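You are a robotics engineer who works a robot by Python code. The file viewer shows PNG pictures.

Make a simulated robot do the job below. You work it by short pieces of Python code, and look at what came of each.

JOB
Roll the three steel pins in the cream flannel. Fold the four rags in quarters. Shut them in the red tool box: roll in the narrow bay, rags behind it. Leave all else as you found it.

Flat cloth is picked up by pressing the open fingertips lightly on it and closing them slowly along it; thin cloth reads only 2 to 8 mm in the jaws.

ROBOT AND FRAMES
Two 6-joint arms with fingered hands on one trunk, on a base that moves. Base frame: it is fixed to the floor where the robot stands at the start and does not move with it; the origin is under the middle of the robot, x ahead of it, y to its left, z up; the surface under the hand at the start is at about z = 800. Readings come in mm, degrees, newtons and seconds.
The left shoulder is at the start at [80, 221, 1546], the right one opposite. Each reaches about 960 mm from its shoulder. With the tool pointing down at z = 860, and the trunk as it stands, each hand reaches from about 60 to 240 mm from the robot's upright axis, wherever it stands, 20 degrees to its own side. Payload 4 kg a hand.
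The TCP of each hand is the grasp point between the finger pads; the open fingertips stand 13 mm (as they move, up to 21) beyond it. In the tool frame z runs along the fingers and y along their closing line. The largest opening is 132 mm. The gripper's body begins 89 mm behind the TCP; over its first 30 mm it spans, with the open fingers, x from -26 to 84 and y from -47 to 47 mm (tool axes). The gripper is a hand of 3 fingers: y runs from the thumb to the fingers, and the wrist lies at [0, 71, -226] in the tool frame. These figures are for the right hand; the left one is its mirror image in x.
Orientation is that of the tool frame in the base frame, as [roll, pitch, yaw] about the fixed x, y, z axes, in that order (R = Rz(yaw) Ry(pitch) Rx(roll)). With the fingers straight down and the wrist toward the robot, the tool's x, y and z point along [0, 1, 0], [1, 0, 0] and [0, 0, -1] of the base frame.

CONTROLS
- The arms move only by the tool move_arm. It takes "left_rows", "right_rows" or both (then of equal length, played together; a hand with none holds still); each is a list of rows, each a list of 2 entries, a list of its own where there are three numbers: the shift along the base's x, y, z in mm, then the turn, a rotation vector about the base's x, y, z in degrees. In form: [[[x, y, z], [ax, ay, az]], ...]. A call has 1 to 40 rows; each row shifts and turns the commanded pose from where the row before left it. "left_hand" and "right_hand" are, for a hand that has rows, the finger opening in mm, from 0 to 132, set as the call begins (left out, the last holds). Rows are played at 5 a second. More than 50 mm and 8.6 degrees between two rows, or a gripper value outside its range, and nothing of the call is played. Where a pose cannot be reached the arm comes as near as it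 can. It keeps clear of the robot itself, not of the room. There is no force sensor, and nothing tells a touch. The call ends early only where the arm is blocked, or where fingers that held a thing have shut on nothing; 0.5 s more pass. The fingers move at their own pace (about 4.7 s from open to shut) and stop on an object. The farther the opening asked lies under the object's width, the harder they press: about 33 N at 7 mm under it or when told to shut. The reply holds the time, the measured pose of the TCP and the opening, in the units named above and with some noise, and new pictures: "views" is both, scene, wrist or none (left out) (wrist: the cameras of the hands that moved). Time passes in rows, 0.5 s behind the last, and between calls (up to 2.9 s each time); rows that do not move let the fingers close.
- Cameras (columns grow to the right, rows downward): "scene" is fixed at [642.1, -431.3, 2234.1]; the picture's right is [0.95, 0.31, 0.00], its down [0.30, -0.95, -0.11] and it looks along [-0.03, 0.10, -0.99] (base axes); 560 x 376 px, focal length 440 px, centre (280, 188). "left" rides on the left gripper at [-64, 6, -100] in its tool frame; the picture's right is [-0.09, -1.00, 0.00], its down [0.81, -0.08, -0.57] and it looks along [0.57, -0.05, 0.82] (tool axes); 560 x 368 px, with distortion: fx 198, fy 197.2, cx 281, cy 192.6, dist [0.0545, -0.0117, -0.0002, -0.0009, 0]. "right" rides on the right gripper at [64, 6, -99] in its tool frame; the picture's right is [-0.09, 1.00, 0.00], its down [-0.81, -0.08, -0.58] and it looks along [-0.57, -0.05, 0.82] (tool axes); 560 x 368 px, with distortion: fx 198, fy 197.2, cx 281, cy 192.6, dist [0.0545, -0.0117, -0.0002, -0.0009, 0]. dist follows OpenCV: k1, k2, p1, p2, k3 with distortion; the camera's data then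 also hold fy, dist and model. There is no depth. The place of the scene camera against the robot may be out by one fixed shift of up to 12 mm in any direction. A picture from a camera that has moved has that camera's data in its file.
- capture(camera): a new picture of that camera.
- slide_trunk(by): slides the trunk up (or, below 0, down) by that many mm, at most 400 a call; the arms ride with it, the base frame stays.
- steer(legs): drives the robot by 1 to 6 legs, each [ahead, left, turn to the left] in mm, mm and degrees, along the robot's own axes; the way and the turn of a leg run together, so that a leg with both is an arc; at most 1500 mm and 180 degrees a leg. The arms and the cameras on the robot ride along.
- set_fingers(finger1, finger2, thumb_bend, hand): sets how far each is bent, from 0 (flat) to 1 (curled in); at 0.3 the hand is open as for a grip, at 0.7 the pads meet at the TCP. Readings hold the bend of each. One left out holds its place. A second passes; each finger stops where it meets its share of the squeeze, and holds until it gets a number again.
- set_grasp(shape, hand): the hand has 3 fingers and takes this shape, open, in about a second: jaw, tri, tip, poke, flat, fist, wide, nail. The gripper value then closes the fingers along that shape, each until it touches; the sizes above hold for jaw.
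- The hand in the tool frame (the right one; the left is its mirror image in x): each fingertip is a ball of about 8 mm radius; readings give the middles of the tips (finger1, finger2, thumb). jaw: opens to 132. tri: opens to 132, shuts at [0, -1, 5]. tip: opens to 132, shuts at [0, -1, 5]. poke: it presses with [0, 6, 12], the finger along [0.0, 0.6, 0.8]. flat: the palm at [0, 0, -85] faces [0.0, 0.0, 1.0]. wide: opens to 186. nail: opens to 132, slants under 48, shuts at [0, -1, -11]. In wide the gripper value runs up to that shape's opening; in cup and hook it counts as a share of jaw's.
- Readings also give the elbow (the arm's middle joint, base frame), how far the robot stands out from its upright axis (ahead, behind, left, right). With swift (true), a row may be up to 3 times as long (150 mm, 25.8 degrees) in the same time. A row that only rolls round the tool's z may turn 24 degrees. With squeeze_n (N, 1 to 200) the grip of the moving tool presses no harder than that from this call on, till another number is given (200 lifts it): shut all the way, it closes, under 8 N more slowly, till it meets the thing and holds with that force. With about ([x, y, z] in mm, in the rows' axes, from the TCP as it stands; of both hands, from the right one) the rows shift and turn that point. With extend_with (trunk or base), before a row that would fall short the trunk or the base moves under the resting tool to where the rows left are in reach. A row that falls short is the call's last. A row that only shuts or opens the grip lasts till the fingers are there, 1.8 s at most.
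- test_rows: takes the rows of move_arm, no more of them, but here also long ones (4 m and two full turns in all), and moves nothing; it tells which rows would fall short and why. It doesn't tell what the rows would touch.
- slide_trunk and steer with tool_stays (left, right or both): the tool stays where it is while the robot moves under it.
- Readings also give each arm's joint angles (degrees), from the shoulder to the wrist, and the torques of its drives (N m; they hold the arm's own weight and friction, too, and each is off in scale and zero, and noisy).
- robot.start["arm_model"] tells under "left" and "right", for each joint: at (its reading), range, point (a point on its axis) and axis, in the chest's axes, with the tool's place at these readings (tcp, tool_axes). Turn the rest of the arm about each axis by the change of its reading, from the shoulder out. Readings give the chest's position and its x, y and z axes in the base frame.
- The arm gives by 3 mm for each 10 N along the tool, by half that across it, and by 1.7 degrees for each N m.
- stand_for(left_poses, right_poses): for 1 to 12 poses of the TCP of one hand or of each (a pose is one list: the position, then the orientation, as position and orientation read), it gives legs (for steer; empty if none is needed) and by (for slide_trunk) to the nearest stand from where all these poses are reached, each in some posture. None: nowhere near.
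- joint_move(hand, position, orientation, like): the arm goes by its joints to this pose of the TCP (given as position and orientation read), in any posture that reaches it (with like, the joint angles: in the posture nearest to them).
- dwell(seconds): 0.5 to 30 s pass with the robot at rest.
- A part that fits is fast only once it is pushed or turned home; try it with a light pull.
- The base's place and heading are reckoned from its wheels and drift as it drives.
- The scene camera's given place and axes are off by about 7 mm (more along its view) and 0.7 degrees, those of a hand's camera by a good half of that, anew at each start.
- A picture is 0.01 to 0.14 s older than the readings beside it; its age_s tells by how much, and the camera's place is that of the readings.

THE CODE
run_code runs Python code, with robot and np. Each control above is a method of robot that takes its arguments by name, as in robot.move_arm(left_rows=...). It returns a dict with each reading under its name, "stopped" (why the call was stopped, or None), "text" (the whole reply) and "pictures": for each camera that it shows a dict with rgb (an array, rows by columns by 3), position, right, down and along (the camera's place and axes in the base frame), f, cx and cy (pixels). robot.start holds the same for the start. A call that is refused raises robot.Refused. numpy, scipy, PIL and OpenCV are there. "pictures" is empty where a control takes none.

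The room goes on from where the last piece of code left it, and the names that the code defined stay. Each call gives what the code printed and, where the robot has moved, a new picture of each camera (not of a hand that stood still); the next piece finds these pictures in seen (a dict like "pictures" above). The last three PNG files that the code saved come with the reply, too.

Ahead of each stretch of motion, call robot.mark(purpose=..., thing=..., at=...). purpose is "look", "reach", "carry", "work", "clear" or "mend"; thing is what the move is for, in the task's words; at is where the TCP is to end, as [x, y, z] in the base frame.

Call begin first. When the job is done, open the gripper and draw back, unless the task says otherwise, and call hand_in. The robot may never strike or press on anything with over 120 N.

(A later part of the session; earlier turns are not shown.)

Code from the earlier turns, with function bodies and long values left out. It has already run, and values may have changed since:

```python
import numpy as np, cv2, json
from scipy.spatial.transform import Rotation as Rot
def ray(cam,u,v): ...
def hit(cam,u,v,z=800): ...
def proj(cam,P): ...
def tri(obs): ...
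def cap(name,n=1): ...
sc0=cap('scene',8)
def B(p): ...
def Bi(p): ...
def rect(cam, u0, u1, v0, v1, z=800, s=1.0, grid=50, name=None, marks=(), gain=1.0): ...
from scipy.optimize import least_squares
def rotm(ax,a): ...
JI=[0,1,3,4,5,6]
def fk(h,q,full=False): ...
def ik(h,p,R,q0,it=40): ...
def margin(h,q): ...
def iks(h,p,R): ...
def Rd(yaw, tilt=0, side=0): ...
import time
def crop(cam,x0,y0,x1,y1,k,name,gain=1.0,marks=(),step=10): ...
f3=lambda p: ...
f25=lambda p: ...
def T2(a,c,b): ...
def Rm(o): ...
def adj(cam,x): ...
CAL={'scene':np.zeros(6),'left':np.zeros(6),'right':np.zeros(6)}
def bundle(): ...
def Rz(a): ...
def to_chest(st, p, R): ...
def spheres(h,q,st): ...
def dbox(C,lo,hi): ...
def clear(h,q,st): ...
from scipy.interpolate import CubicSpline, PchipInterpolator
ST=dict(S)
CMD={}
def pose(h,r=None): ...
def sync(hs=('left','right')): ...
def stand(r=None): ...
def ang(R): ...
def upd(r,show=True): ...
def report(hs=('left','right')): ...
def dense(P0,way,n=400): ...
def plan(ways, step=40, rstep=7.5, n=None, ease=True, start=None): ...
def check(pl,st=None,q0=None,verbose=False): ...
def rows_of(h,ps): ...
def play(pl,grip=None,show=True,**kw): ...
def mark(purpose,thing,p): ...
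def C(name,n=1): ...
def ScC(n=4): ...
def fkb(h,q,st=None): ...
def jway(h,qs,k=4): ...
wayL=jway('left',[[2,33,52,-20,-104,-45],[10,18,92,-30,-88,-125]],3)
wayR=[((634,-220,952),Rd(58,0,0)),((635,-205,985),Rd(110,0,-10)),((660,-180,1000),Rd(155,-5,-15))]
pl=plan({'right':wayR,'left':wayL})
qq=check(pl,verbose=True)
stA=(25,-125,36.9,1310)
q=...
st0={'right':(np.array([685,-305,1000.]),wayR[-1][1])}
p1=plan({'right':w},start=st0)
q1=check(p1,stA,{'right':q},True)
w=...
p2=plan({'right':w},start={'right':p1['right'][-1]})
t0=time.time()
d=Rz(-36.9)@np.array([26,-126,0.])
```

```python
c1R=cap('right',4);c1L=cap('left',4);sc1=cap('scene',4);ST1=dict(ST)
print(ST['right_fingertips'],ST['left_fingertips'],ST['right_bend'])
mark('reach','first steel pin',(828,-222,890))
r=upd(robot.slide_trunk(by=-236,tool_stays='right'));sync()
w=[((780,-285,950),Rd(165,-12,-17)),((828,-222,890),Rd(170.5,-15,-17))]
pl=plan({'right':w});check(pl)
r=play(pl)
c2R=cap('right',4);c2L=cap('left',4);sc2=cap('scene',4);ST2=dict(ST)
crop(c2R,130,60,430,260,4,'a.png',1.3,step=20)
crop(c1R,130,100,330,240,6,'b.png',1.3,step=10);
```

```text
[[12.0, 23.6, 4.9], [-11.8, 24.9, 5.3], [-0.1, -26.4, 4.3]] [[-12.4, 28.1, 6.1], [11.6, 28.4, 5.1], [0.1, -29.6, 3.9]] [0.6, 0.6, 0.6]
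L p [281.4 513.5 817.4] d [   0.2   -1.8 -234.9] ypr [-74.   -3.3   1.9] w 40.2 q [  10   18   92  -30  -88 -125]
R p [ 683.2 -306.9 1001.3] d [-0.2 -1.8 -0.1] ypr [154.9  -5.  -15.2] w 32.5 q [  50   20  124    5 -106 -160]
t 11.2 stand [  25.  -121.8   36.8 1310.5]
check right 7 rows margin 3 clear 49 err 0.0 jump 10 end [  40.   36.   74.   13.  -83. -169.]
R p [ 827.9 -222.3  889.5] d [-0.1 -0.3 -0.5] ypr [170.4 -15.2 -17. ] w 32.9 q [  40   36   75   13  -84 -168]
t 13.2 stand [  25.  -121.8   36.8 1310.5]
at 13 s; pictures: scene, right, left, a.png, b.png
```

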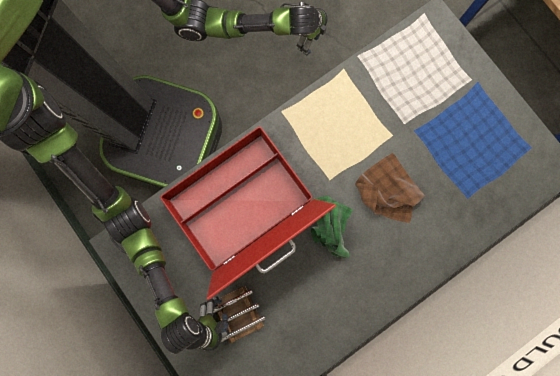

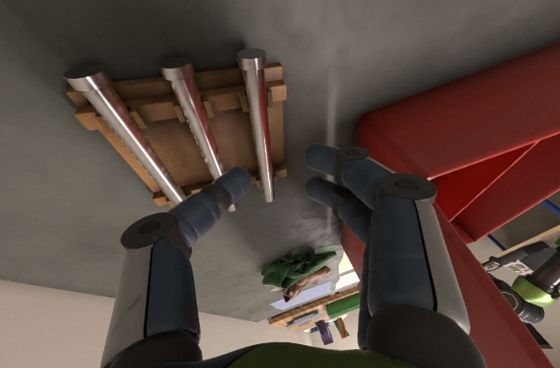

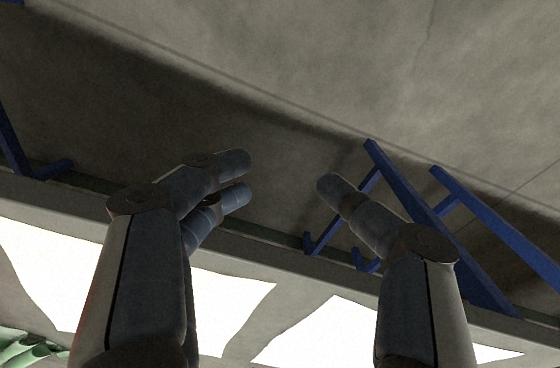

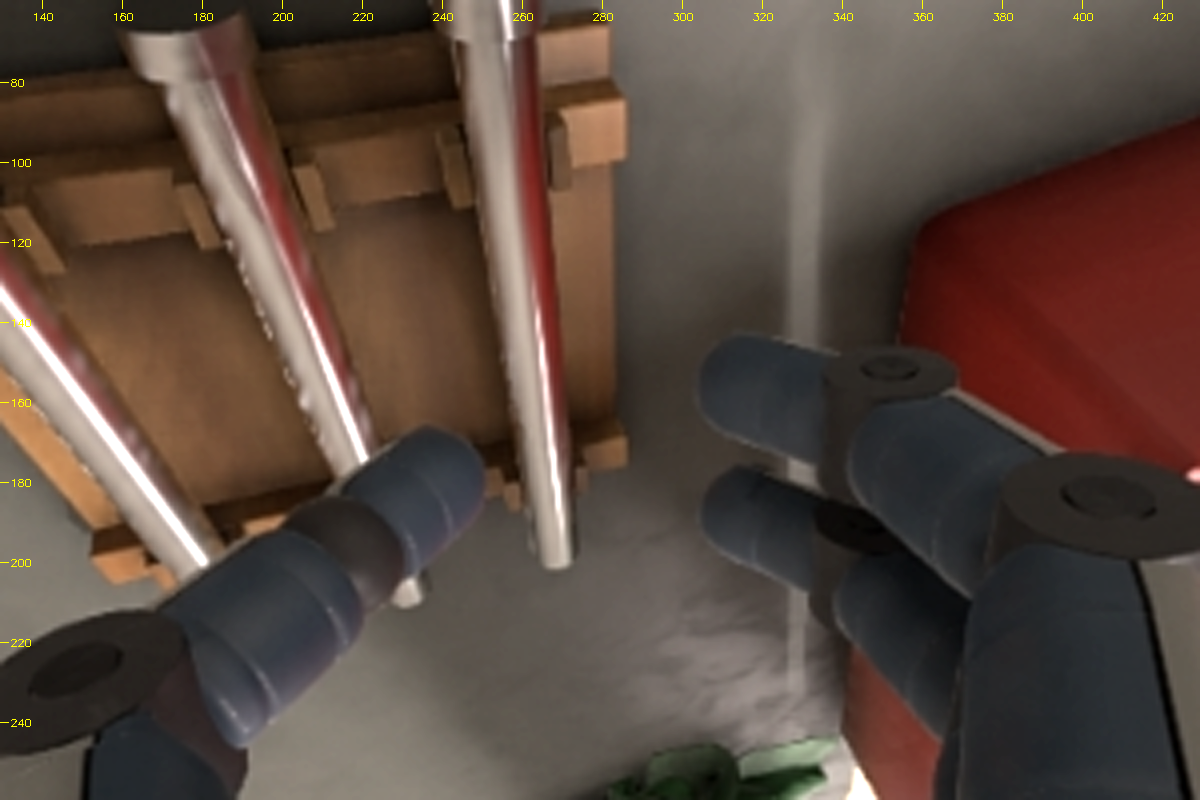

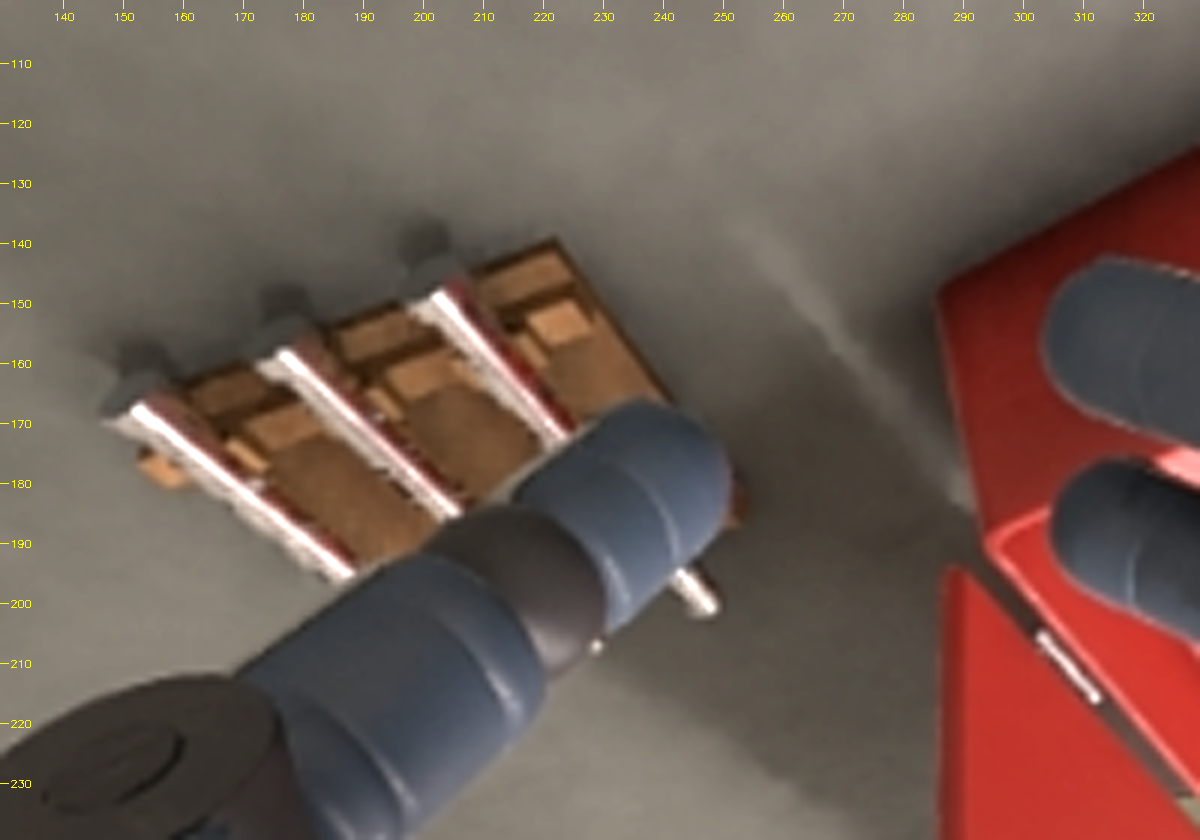

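```python
A1=adj(c1R,CAL['right']);A2=adj(c2R,CAL['right']);SC=adj(sc0,CAL['scene'])
def tb(*o):
    p,e=tri(o);return Bi(p),e
print('tip1',tb((A1,247.5,200.5),(A2,268.3,199.5)),tb((A2,268.3,199.5),(SC,251.5,291)))
print('head1',tb((A1,201,145.5),(A2,251.5,55)),tb((A2,251.5,55),(SC,208.3,313)))
print('head2',tb((A1,176,155.5),(A2,175,63)),tb((A2,175,63),(SC,214,325.5)))
print('head3',tb((A1,151,165),(A2,80,72)),tb((A2,80,72),(SC,220,339)))
print('tip2',tb((A2,231.5,209),(SC,258,305)))
print('rack corner',tb((A1,221.7,139.3),(A2,281,62.5)))
print('railcorner',tb((A1,228,154.5),(A2,285.5,99)))
print('box back-right rim',tb((A1,294,190.5),(adj(c0right,CAL['right']),392,168)))
def toolpt(cam,h,r,uv,x):
    o,d=ray(cam,*uv);p=np.array(r[h+'_position']);R=Rm(r[h+'_orientation']);o=R.T@(o-p);d=R.T@d
    return o+d*(x-o[0])/d[0]
for n,uv,x in [('th tip',(238,178),0),('th dip',(215,196),0),('th pip disc',(147,226),11),('f1 tip',(317,155),12),('f1 dip disc',(351.5,151.3),21),('f1 pip disc',(406,183),23)]:
    print(n,toolpt(A2,'right',ST2,uv,x))
crop(c2R,50,30,310,230,5,'a.png',1.3,step=10);
```

```text
tip1 (array([ 839.2, -119.1,  824.4]), [0.2, 0.2]) (array([ 840.6, -117.7,  823.6]), [1.2, 1.2])
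head1 (array([ 814.8, -267.8,  823.8]), [0.6, 0.6]) (array([ 817.2, -267. ,  825.1]), [2.5, 2.5])
head2 (array([ 858.8, -274.8,  824.2]), [0.2, 0.2]) (array([ 860.6, -273.7,  820.5]), [1.0, 1.0])
head3 (array([ 906.4, -281.6,  822.3]), [0.1, 0.1]) (array([ 906.2, -281.4,  822.1]), [0.3, 0.3])
tip2 (array([ 886.5, -124.9,  824.3]), [2.4, 2.4])
rack corner (array([ 792.7, -250.6,  803.9]), [0.3, 0.3])
railcorner (array([ 796.6, -230.2,  817.8]), [0.0, 0.0])
box back-right rim (array([ 715.3, -174.7,  898.8]), [0.4, 0.4])
th tip [  0.  -23.7   9.4]
th dip [  0.  -33.8  -9.4]
th pip disc [ 11.  -49.  -43.1]
f1 tip [12.  27.6  8.4]
f1 dip disc [ 21.   41.6 -10.2]
f1 pip disc [ 23.  50. -44.]
at 13 s; pictures: a.png
```

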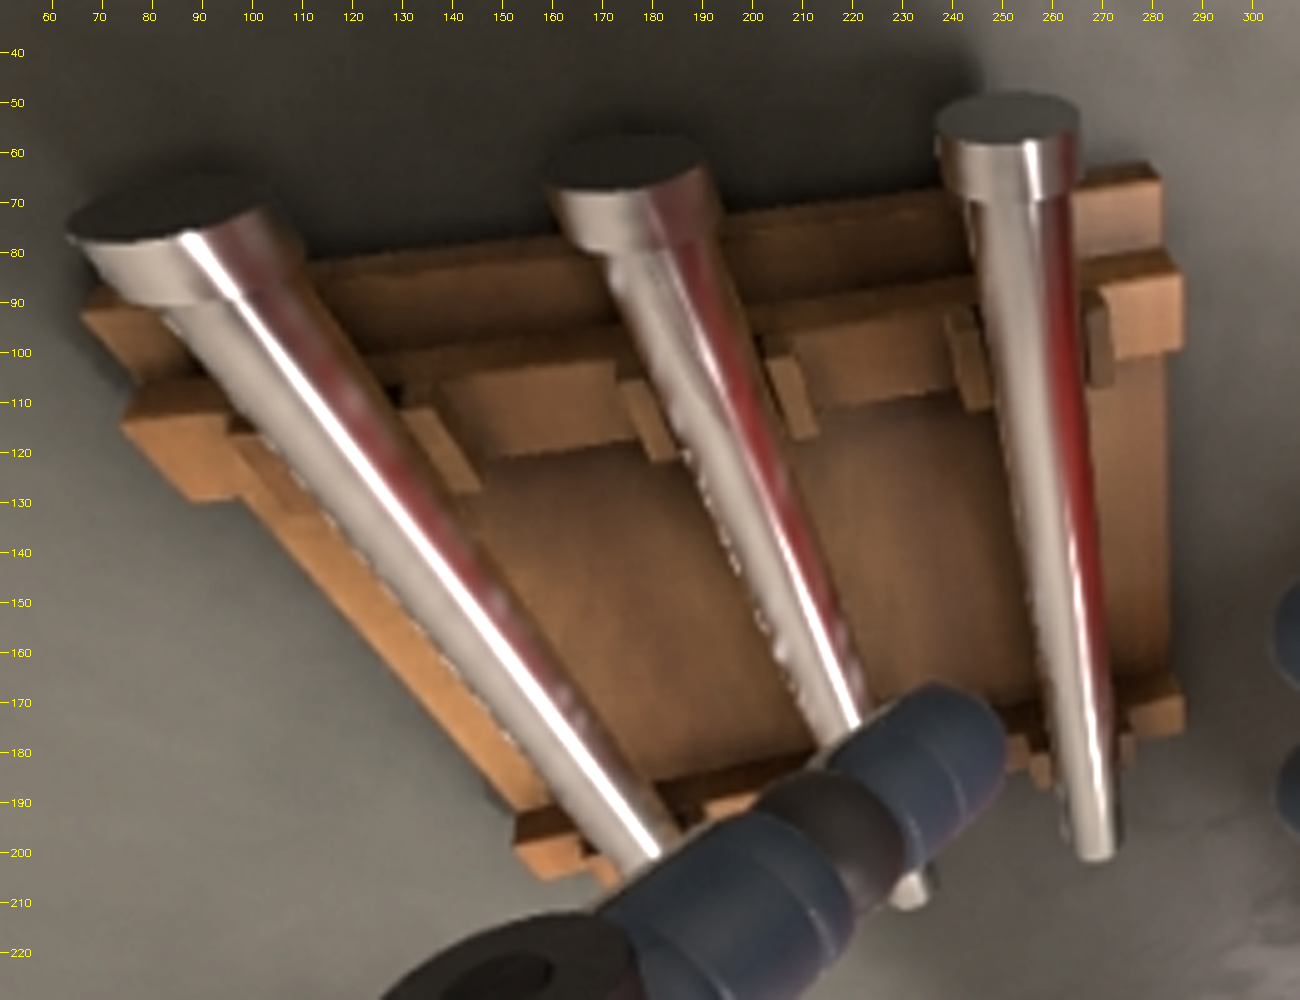

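```python
def hold(hs,n=1): return {h:[CMD[h]]*n for h in hs}
def grip(g,n=1,**kw): return play(hold(g.keys(),n),grip=g,**kw)
def tcp_for(pt,R,local): return np.array(pt,float)-R@np.array(local,float)
PIN=[np.array([827,-193.5,824]),np.array([872,-200.5,824]),np.array([918,-207,823.5])]
pd=np.array([np.sin(np.radians(9.5)),np.cos(np.radians(9.5)),0])
def Rpin(yaw,tilt,side):
    # first side tilt about the closing line, then tilt about the (level) pin axis
    return Rd(yaw,tilt,0)@Rot.from_euler('y',side,degrees=True).as_matrix()
Rg=Rpin(170.5,-6,-17)
g=tcp_for(PIN[0]-4*pd,Rg,(0,-0.5,5.5))
mark('reach','first steel pin',g)
pl=plan({'right':[(g+[0,-3,28],Rg),(g,Rg)]},step=22);check(pl)
r=play(pl,grip={'right':23})
c=C('right',2);crop(c,180,90,380,230,5,'a.png',1.3,marks=[B(PIN[0]-4*pd)]);
print(ST['right_fingertips'])
```

```text
check right 5 rows margin 5 clear 13 err 0.0 jump 5 end [  37.   27.   78.    8.  -69. -164.]
R p [ 826.1 -198.9  829.2] d [-0.   0.1 -0.1] ypr [168.9  -6.3 -16.9] w 22.4 q [  37   27   79    8  -70 -164]
t 14.7 stand [  25.  -121.8   36.8 1310.5]
[[12.0, 18.8, 4.8], [-12.0, 19.4, 5.5], [0.4, -19.7, 3.9]]
at 15 s; pictures: scene, right, a.png
```

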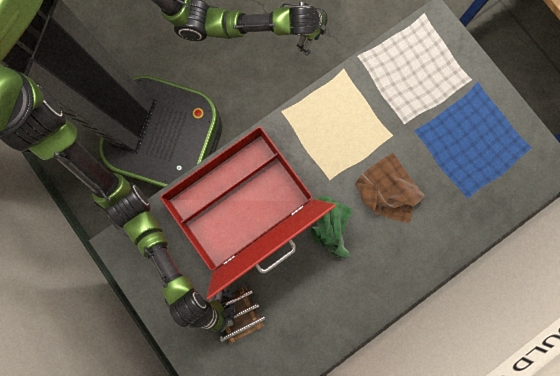

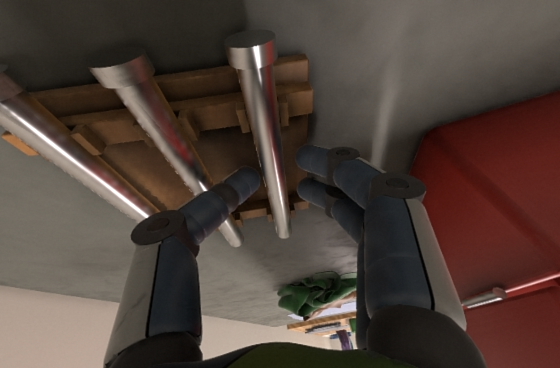

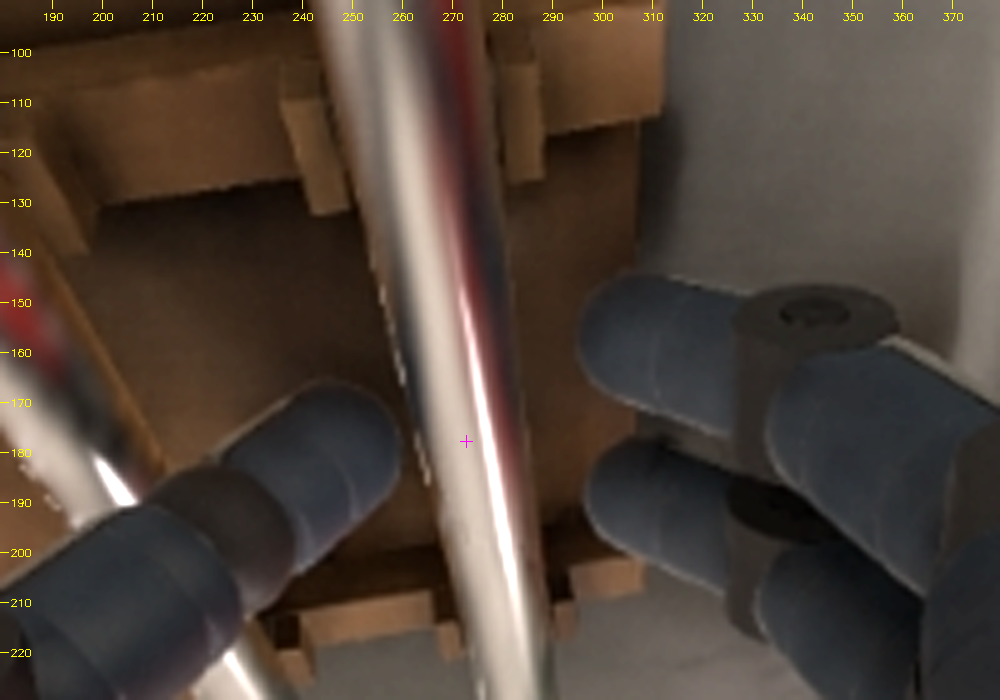

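```python
mark('reach','first steel pin',CMD['right'][0])
r=grip({'right':0},squeeze_n=22)
print(ST['right_fingertips'])
w0=ST['right_width']
if 7<w0<14:
    mark('carry','first steel pin',(526,419,814))
    g=CMD['right'][0]
    pl=plan({'right':[(g+[0,-2,22],Rg),(g+[0,-22,60],Rg)]},step=30);check(pl)
    r=play(pl)
```

```text
R p [ 826.2 -198.9  828.7] d [ 0.1  0.2 -0.6] ypr [168.9  -6.3 -16.9] w 10.1 q [  37   27   79    8  -70 -164]
t 16.9 stand [  25.  -121.8   36.8 1310.5]
[[11.7, 8.8, 4.6], [-12.2, 10.8, 4.5], [-0.1, -13.3, 3.3]]
check right 4 rows margin 7 clear 13 err 0.0 jump 3 end [  40.   30.   85.    9.  -78. -165.]
R p [ 826.3 -220.6  889.8] d [0.2 0.4 0.5] ypr [168.9  -6.3 -16.9] w 10.1 q [  40   30   85    9  -79 -165]
t 18.2 stand [  25.  -121.8   36.8 1310.5]
at 18 s; pictures: scene, right
```

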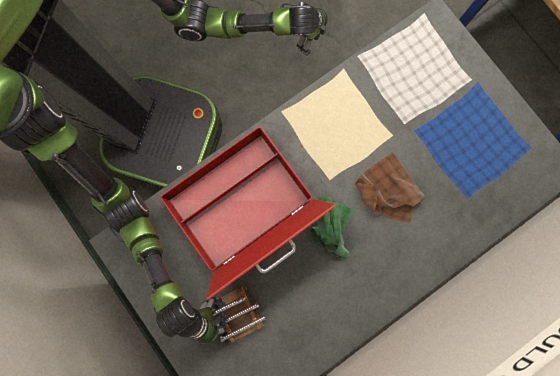

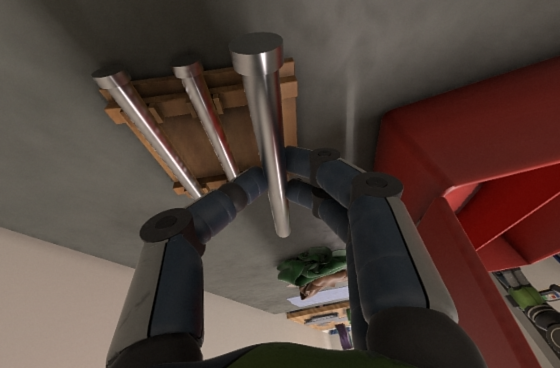

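```python
def pin_in_tool(head,tip,c=None):
    c=c or C('right');p=np.array(ST['right_position']);R=Rm(ST['right_orientation'])
    o,d1=ray(c,*head);_,d2=ray(c,*tip);o=R.T@(o-p);d1=R.T@d1;d2=R.T@d2
    def f(x):
        a=o+x[0]*d1;b=o+x[1]*d2;m=a+(b-a)*a[0]/(a[0]-b[0]);return [np.linalg.norm(a-b)-150,m[2]-5.5]
    x=least_squares(f,[85,190]).x;return o+x[0]*d1,o+x[1]*d2
a,b=pin_in_tool((256.5,40),(283,235));print(a,b,Rg@(b-a))
def carry_way(Rp,pp):
    return [((800,-290,915),Rpin(166,-6,-17)),((745,-310,940),Rpin(164,-4,-17)),((650,-255,958),Rpin(168,0,-17)),((565,0,958),Rpin(176,5,-17)),((528,290,945),Rpin(180,3,-17)),(pp,Rp)]
Rp=Rpin(180,0,-17)
pp=tcp_for((526,424,835),Rp,(a+b)/2);print(pp)
pl=plan({'right':carry_way(Rp,pp)},step=42);check(pl)
print(min(((p+R@b)[1]*-1-176) for p,R in pl['right'] if 700<(p+R@b)[0]<790))
```

```text
[ 67.7   2.5 -13.9] [-76.5  -0.8  27.4] [ 28.2 147.3   2.3]
[526.9 417.8 840.2]
check right 26 rows margin 5 clear 48 err 0.0 jump 12 end [-32.  48.  42. -35. -64. -97.]
28.20094726898722
at 18 s; pictures: none, as the robot has not moved
```

```python
Rp=Rpin(181.2,0,-16.5)
pp=tcp_for((526,424,833),Rp,(a+b)/2)
pl=plan({'right':carry_way(Rp,pp)},step=42)
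r=play(pl)
c3R=cap('right',3);sc3=cap('scene',4);ST3=dict(ST)
A3=adj(c3R,CAL['right'])
rect(A3,380,760,250,650,s=2.2,name='a.png')
rect(adj(sc3,CAL['scene']),380,760,250,650,s=2.2,name='b.png');
```

```text
R p [527.3 418.  837.7] d [ 0.3  0.1 -0.5] ypr [-179.     0.   -16.5] w 9.8 q [-32  48  43 -35 -64 -98]
t 24.8 stand [  25.  -121.8   36.8 1310.5]
at 25 s; pictures: scene, right, a.png, b.png
```

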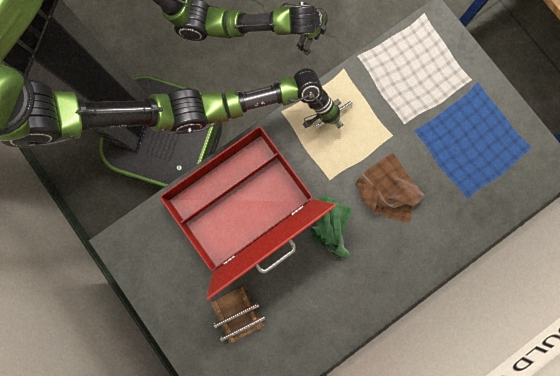

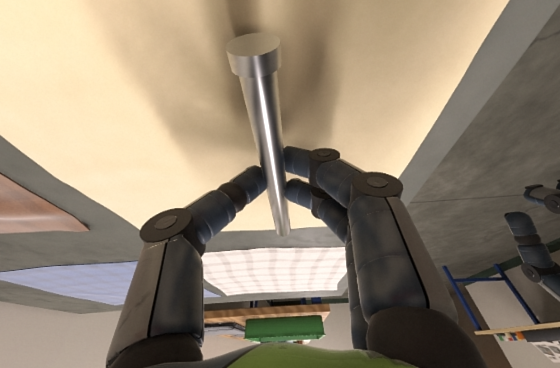

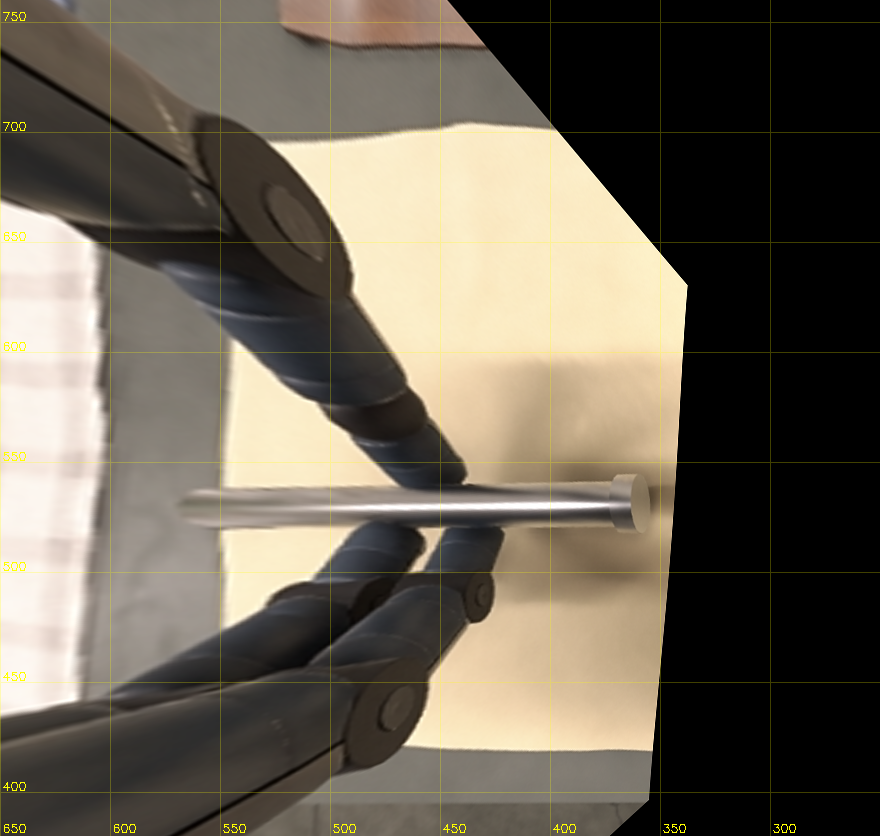

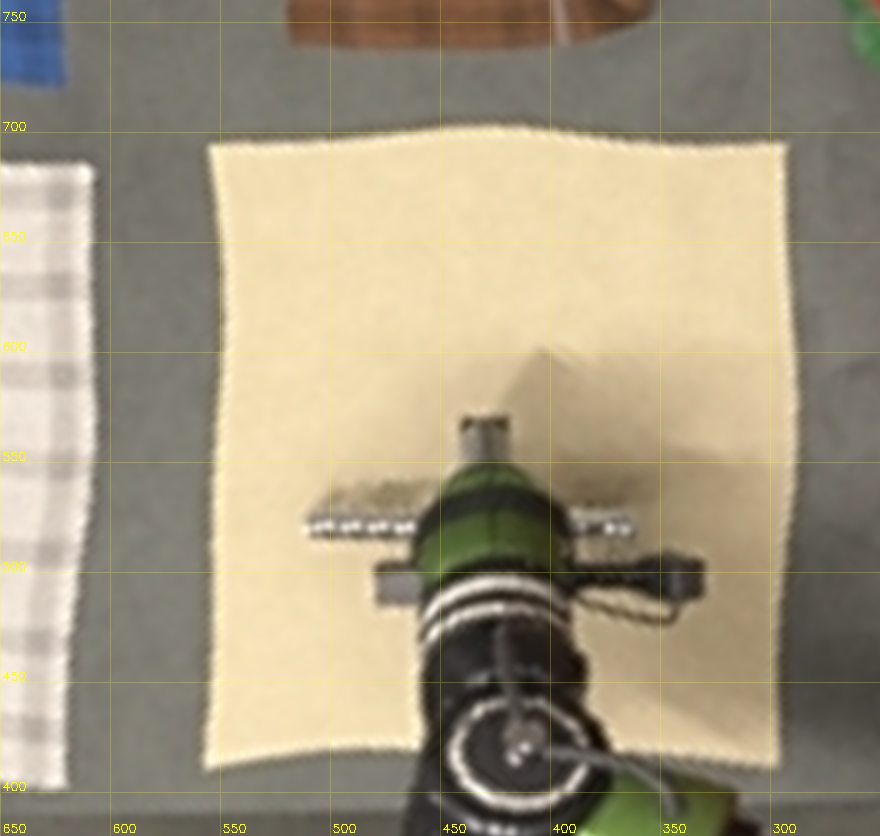

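```python
Rq=Rpin(181.2,0,-14)
p=np.array([524,418,817.3])
mark('carry','first steel pin',p)
print(ST['right_joint torques'])
r=play(plan({'right':[(p,Rq)]},step=10))
print(ST['right_joint torques'])
mark('clear','first steel pin',p+[0,-8,40])
r=grip({'right':20})
c=C('right',2);crop(c,150,20,410,260,4,'a.png',1.0,step=20);
```

```text
[0.53, 26.07, 1.33, 8.13, -0.34, 0.31, 0.01]
R p [524.  419.  817.3] d [0. 1. 0.] ypr [-179.    -0.1  -14.2] w 9.8 q [-32  52  33 -37 -61 -95]
t 26.3 stand [  25.  -121.8   36.8 1310.5]
[0.03, 26.7, 1.07, 7.65, -0.39, 0.29, 0.04]
R p [524.2 418.9 817.1] d [ 0.2  0.9 -0.2] ypr [-179.    -0.1  -14.2] w 16.8 q [-32  52  33 -37 -61 -95]
t 27.6 stand [  25.  -121.8   36.8 1310.5]
at 28 s; pictures: scene, right, a.png
```

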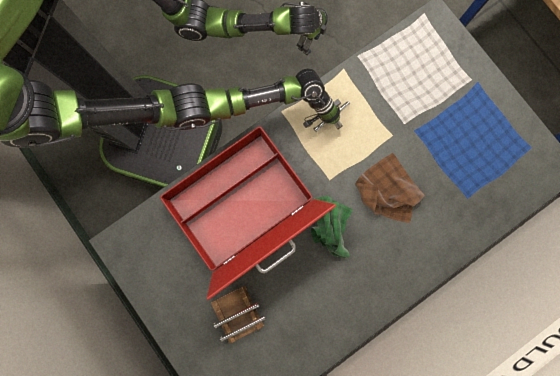

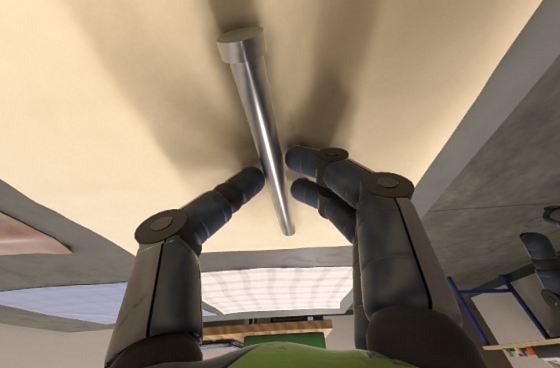

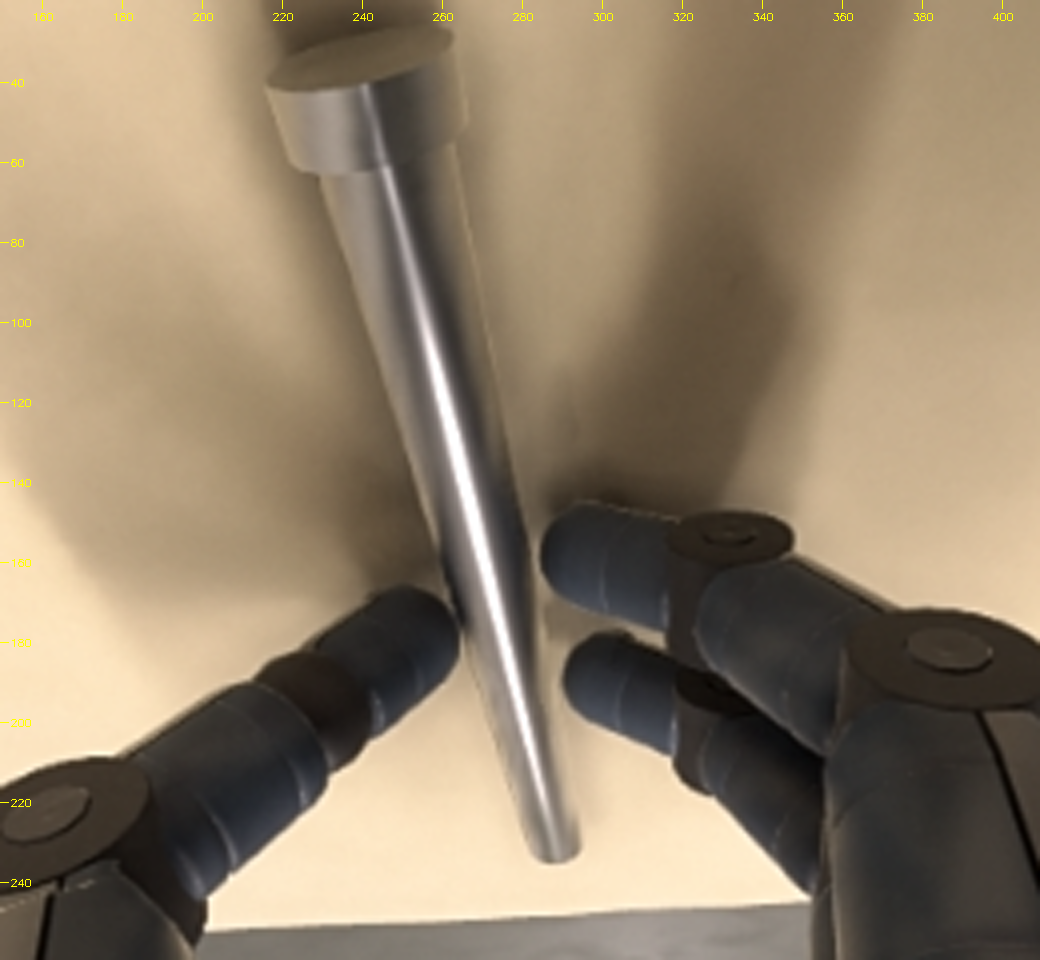

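```python
def back_way(g,Rg):
    p=CMD['right'][0]
    return [(p+[0,-4,30],CMD['right'][1]),((528,290,940),Rpin(180,3,-17)),((565,0,955),Rpin(176,5,-17)),((660,-245,955),Rpin(168,0,-17)),((770,-280,935),Rpin(165,-4,-17)),(g+[-6,-22,62],Rg),(g+[0,-3,25],Rg)]
Rg=Rpin(170.2,-5,-15)
g=tcp_for(PIN[1]-3*pd+[0.7,0,0],Rg,(0,-0.5,5.8))
mark('reach','second steel pin',g)
pl=plan({'right':back_way(g,Rg)},step=45);check(pl)
r=play(pl,grip={'right':23})
c=C('right',2);crop(c,150,20,410,260,4,'a.png',1.3,step=20,marks=[B(PIN[1]+k*pd) for k in (-75,-3,75)])
rect(ScC(),380,760,250,650,z=809,s=2.2,name='b.png');
```

```text
check right 25 rows margin 6 clear 25 err 0.0 jump 16 end [  37.   35.   69.    6.  -68. -165.]
R p [ 871.8 -207.6  854.4] d [-0.1  0.3 -0.2] ypr [168.9  -5.1 -14.9] w 23.4 q [  37   35   70    6  -68 -165]
t 33.9 stand [  25.  -121.8   36.8 1310.5]
at 34 s; pictures: scene, right, a.png, b.png
```

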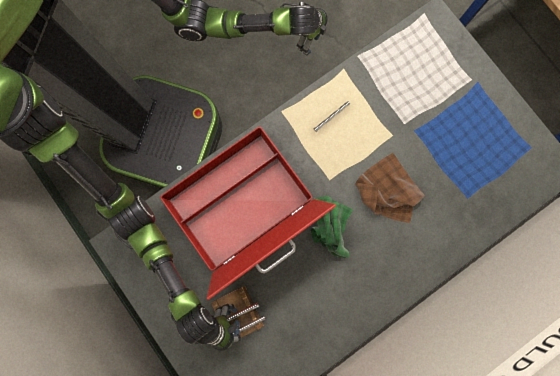

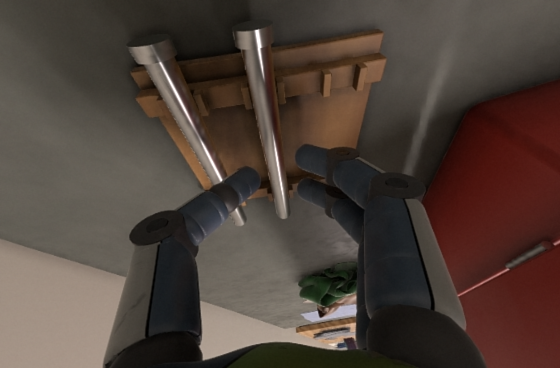

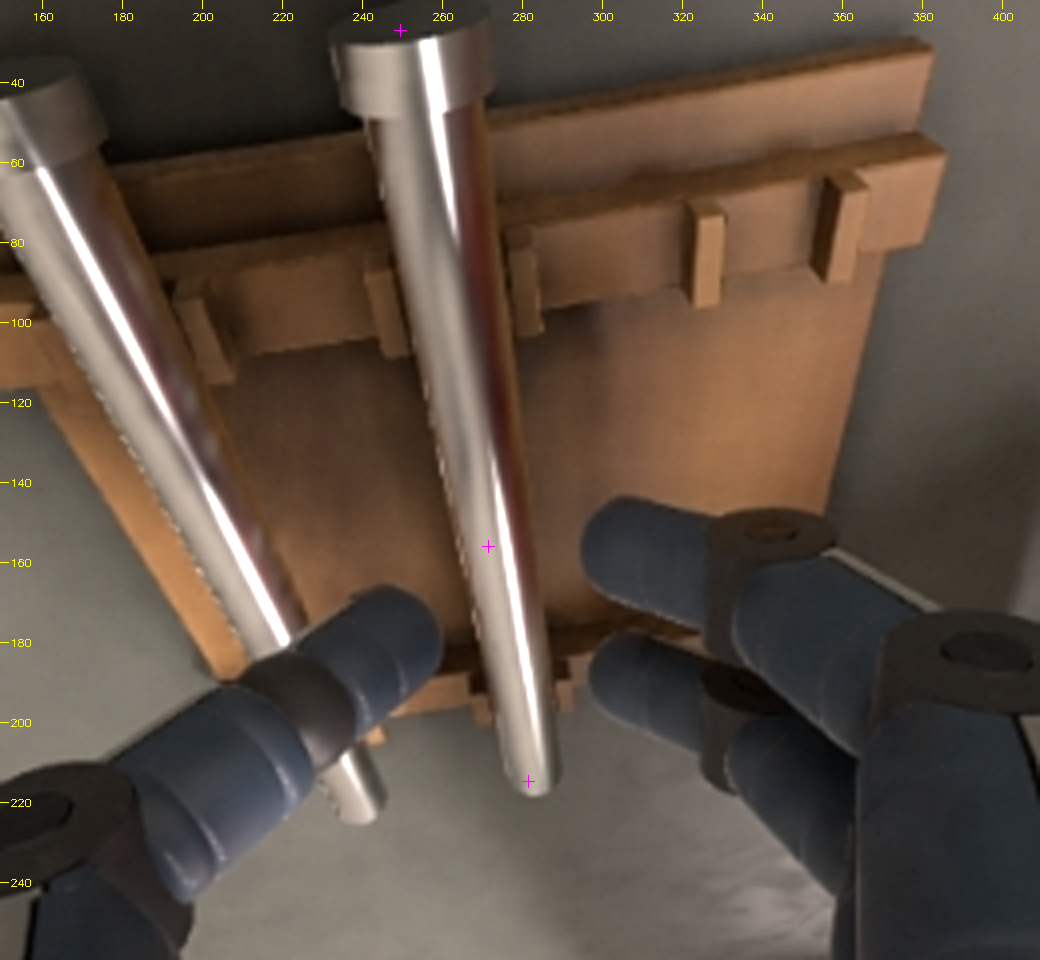

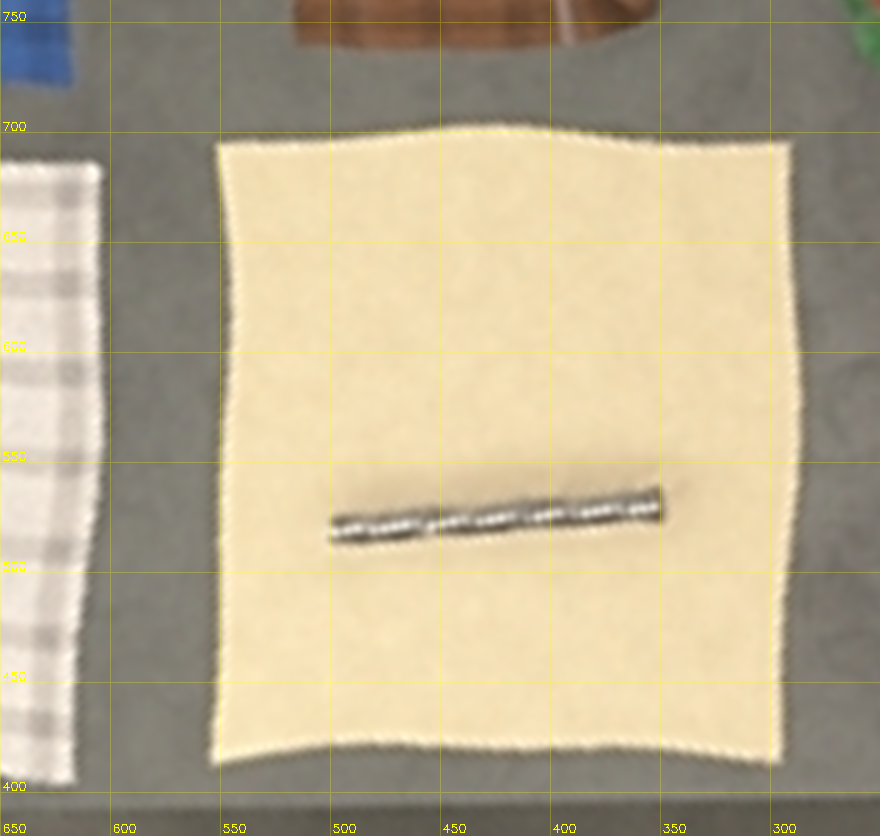

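```python
g=g+[-0.7,0,0]
r=play(plan({'right':[(g,Rg)]},step=15),show=False)
r=grip({'right':0},squeeze_n=22)
if 7<ST['right_width']<14:
    Rp=Rpin(181,0,-15)
    pp=np.array([495,419,838.])
    mark('carry','second steel pin',(495,419,818))
    w=[(g+[0,-2,22],Rg),(g+[-8,-28,58],Rg),((810,-292,912),Rpin(166,-5,-15)),((745,-312,940),Rpin(164,-4,-15)),((650,-255,958),Rpin(168,0,-15)),((560,0,958),Rpin(176,5,-15)),((500,290,945),Rpin(180,3,-15)),(pp,Rp)]
    pl=plan({'right':w},step=42);check(pl)
    r=play(pl)
    rect(C('right',2),400,620,300,600,z=809,s=3,name='a.png');
```

```text
R p [ 871.4 -204.4  829.5] d [ 0.2  0.5 -0.1] ypr [169.   -5.1 -15. ] w 10.1 q [  37   34   67    6  -64 -165]
t 36.4 stand [  25.  -121.8   36.8 1310.4]
check right 28 rows margin 4 clear 23 err 0.0 jump 12 end [-35.  47.  44. -36. -68. -97.]
R p [494.9 419.7 838.4] d [-0.1  0.7  0.4] ypr [-178.9    0.   -14.9] w 10.1 q [-35  47  46 -36 -68 -98]
t 43.3 stand [  25.  -121.8   36.8 1310.5]
at 43 s; pictures: scene, right, a.png
```

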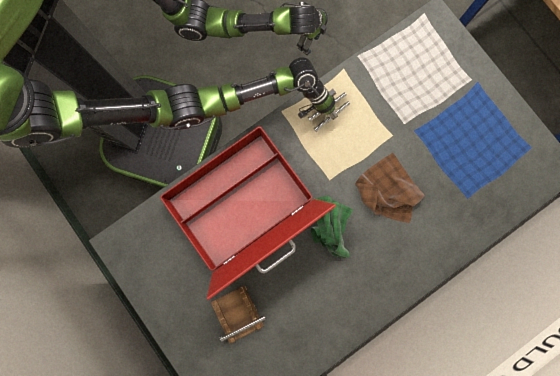

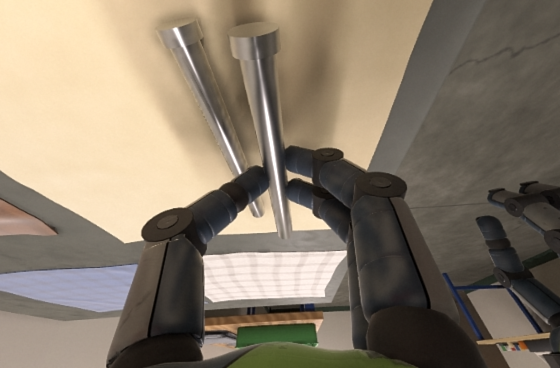

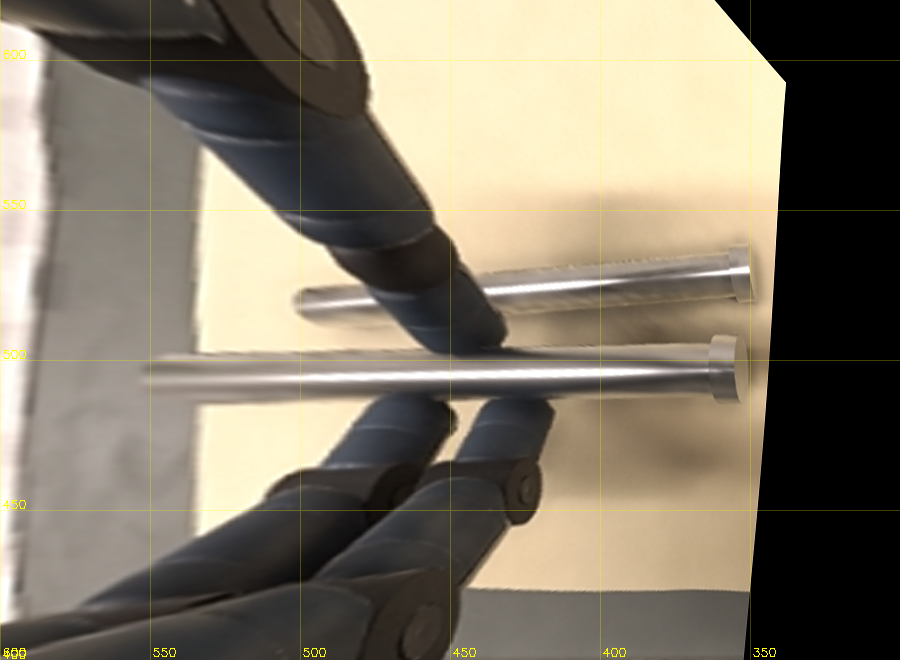

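```python
p=np.array([494,419,818.2])
r=play(plan({'right':[(p,Rpin(181,0,-13))]},step=10),show=False)
mark('clear','second steel pin',p+[0,-4,30])
r=grip({'right':19})
Rg=Rpin(170.5,-3,-12)
g=tcp_for(PIN[2]-3*pd,Rg,(0,-0.5,5.8))
mark('reach','third steel pin',g)
p=CMD['right'][0]
w=[(p+[0,-4,30],CMD['right'][1]),((505,290,940),Rpin(180,3,-15)),((560,0,955),Rpin(176,5,-15)),((660,-245,955),Rpin(168,0,-15)),((790,-280,935),Rpin(165,-3,-15)),(g+[-12,-22,60],Rg),(g+[0,-3,25],Rg)]
pl=plan({'right':w},step=45);check(pl)
r=play(pl,grip={'right':23})
c=C('right',2);crop(c,150,0,410,260,4,'a.png',1.3,step=20,marks=[B(PIN[2]+k*pd) for k in (-75,-3,75)])
rect(ScC(),380,760,250,650,z=809,s=2.2,name='b.png');
```

```text
R p [494.6 419.7 818.2] d [0.6 0.7 0. ] ypr [-179.     0.1  -13.1] w 19.2 q [-35  50  38 -37 -66 -95]
t 45.4 stand [  25.  -121.8   36.8 1310.5]
check right 26 rows margin 4 clear 25 err 0.0 jump 15 end [  37.   43.   55.    4.  -60. -166.]
R p [ 917.6 -213.8  854.4] d [0.5 0.3 0.2] ypr [169.8  -3.2 -11.8] w 24.1 q [  37   43   56    4  -61 -166]
t 52.1 stand [  25.  -121.8   36.8 1310.5]
at 52 s; pictures: scene, right, a.png, b.png
```

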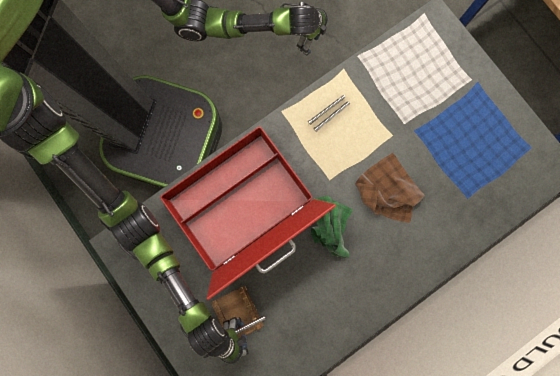

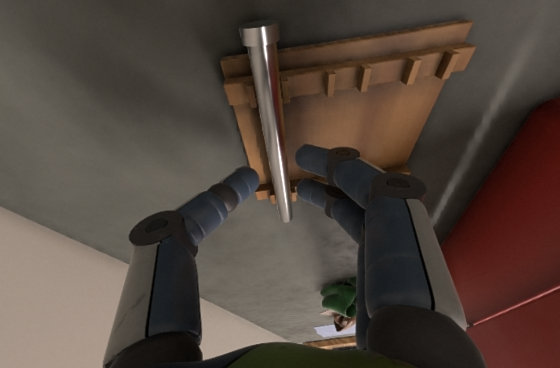

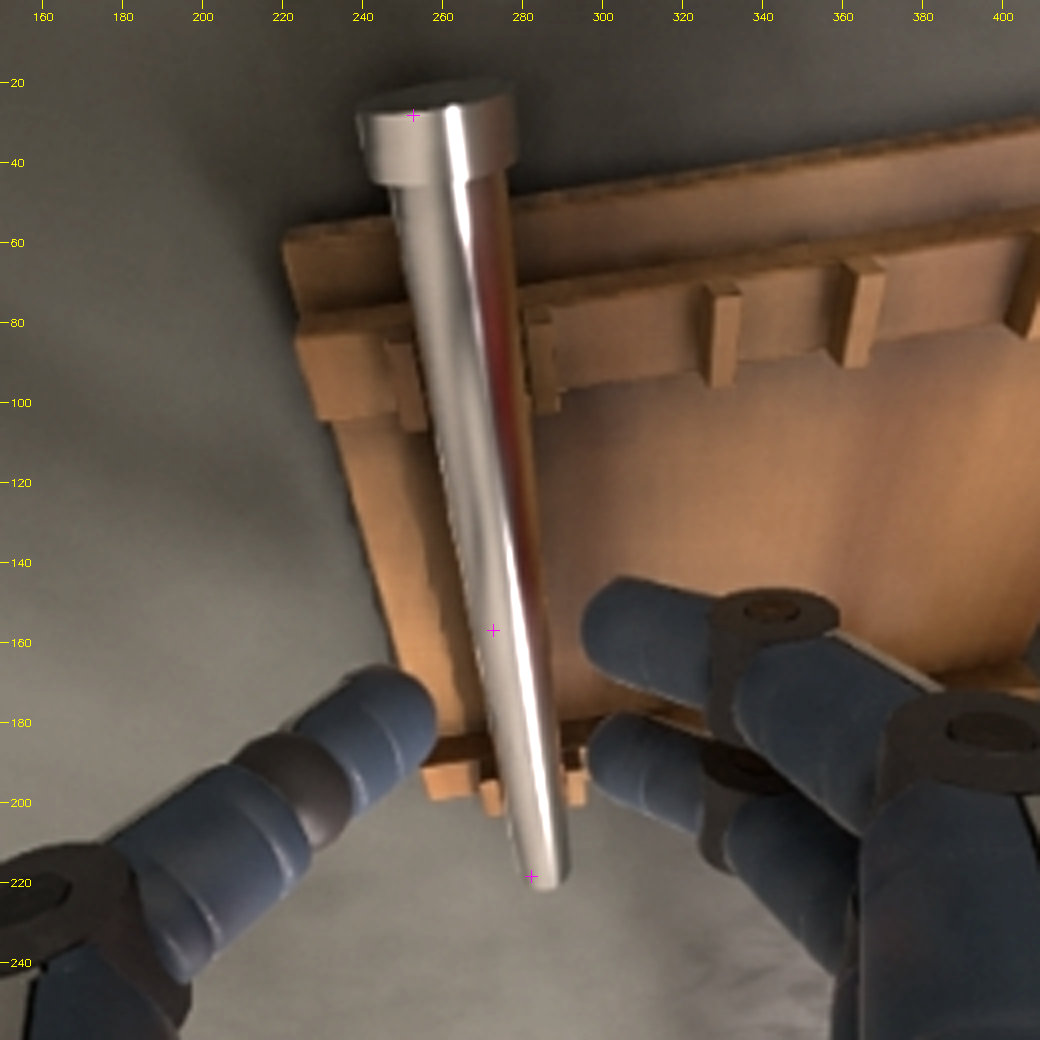

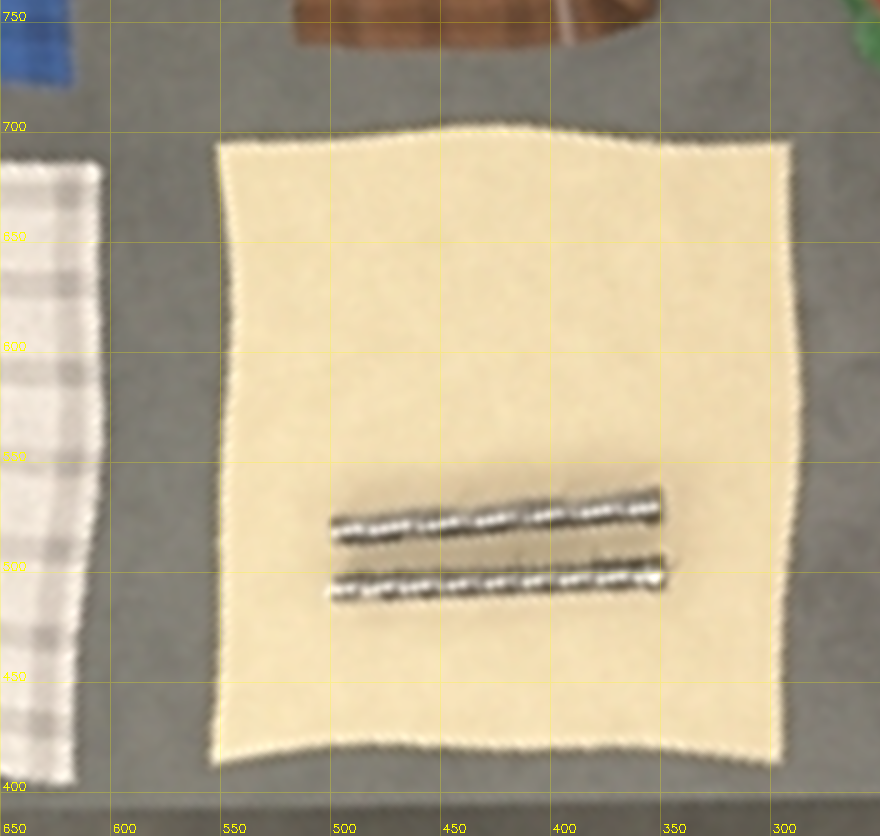

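```python
g=g+[-1.6,0,0.3]
r=play(plan({'right':[(g,Rg)]},step=15),show=False)
r=grip({'right':0},squeeze_n=22)
if 7<ST['right_width']<14:
    Rp=Rpin(182,0,-12)
    pp=np.array([465,420,836.])
    mark('carry','third steel pin',(465,420,818))
    w=[(g+[0,-2,22],Rg),(g+[-14,-28,58],Rg),((825,-295,912),Rpin(166,-3,-12)),((745,-314,942),Rpin(164,-3,-12)),((650,-255,960),Rpin(168,0,-12)),((555,0,960),Rpin(176,5,-12)),((475,290,945),Rpin(180,3,-12)),(pp,Rp)]
    pl=plan({'right':w},step=42);check(pl)
    r=play(pl)
    rect(C('right',2),400,620,300,600,z=809,s=3,name='a.png');
```

```text
R p [ 916.2 -210.6  828.8] d [ 0.7  0.5 -0.7] ypr [169.7  -3.2 -11.9] w 11.5 q [  36   43   53    3  -57 -166]
t 54.9 stand [  25.  -121.8   36.8 1310.4]
check right 29 rows margin 3 clear 23 err 0.0 jump 12 end [-38.  48.  43. -37. -71. -97.]
R p [465.1 420.2 836.3] d [0.1 0.2 0.3] ypr [-177.9    0.3  -12. ] w 11.5 q [-38  47  45 -37 -71 -97]
t 61.9 stand [  25.  -121.8   36.8 1310.5]
at 62 s; pictures: scene, right, a.png
```

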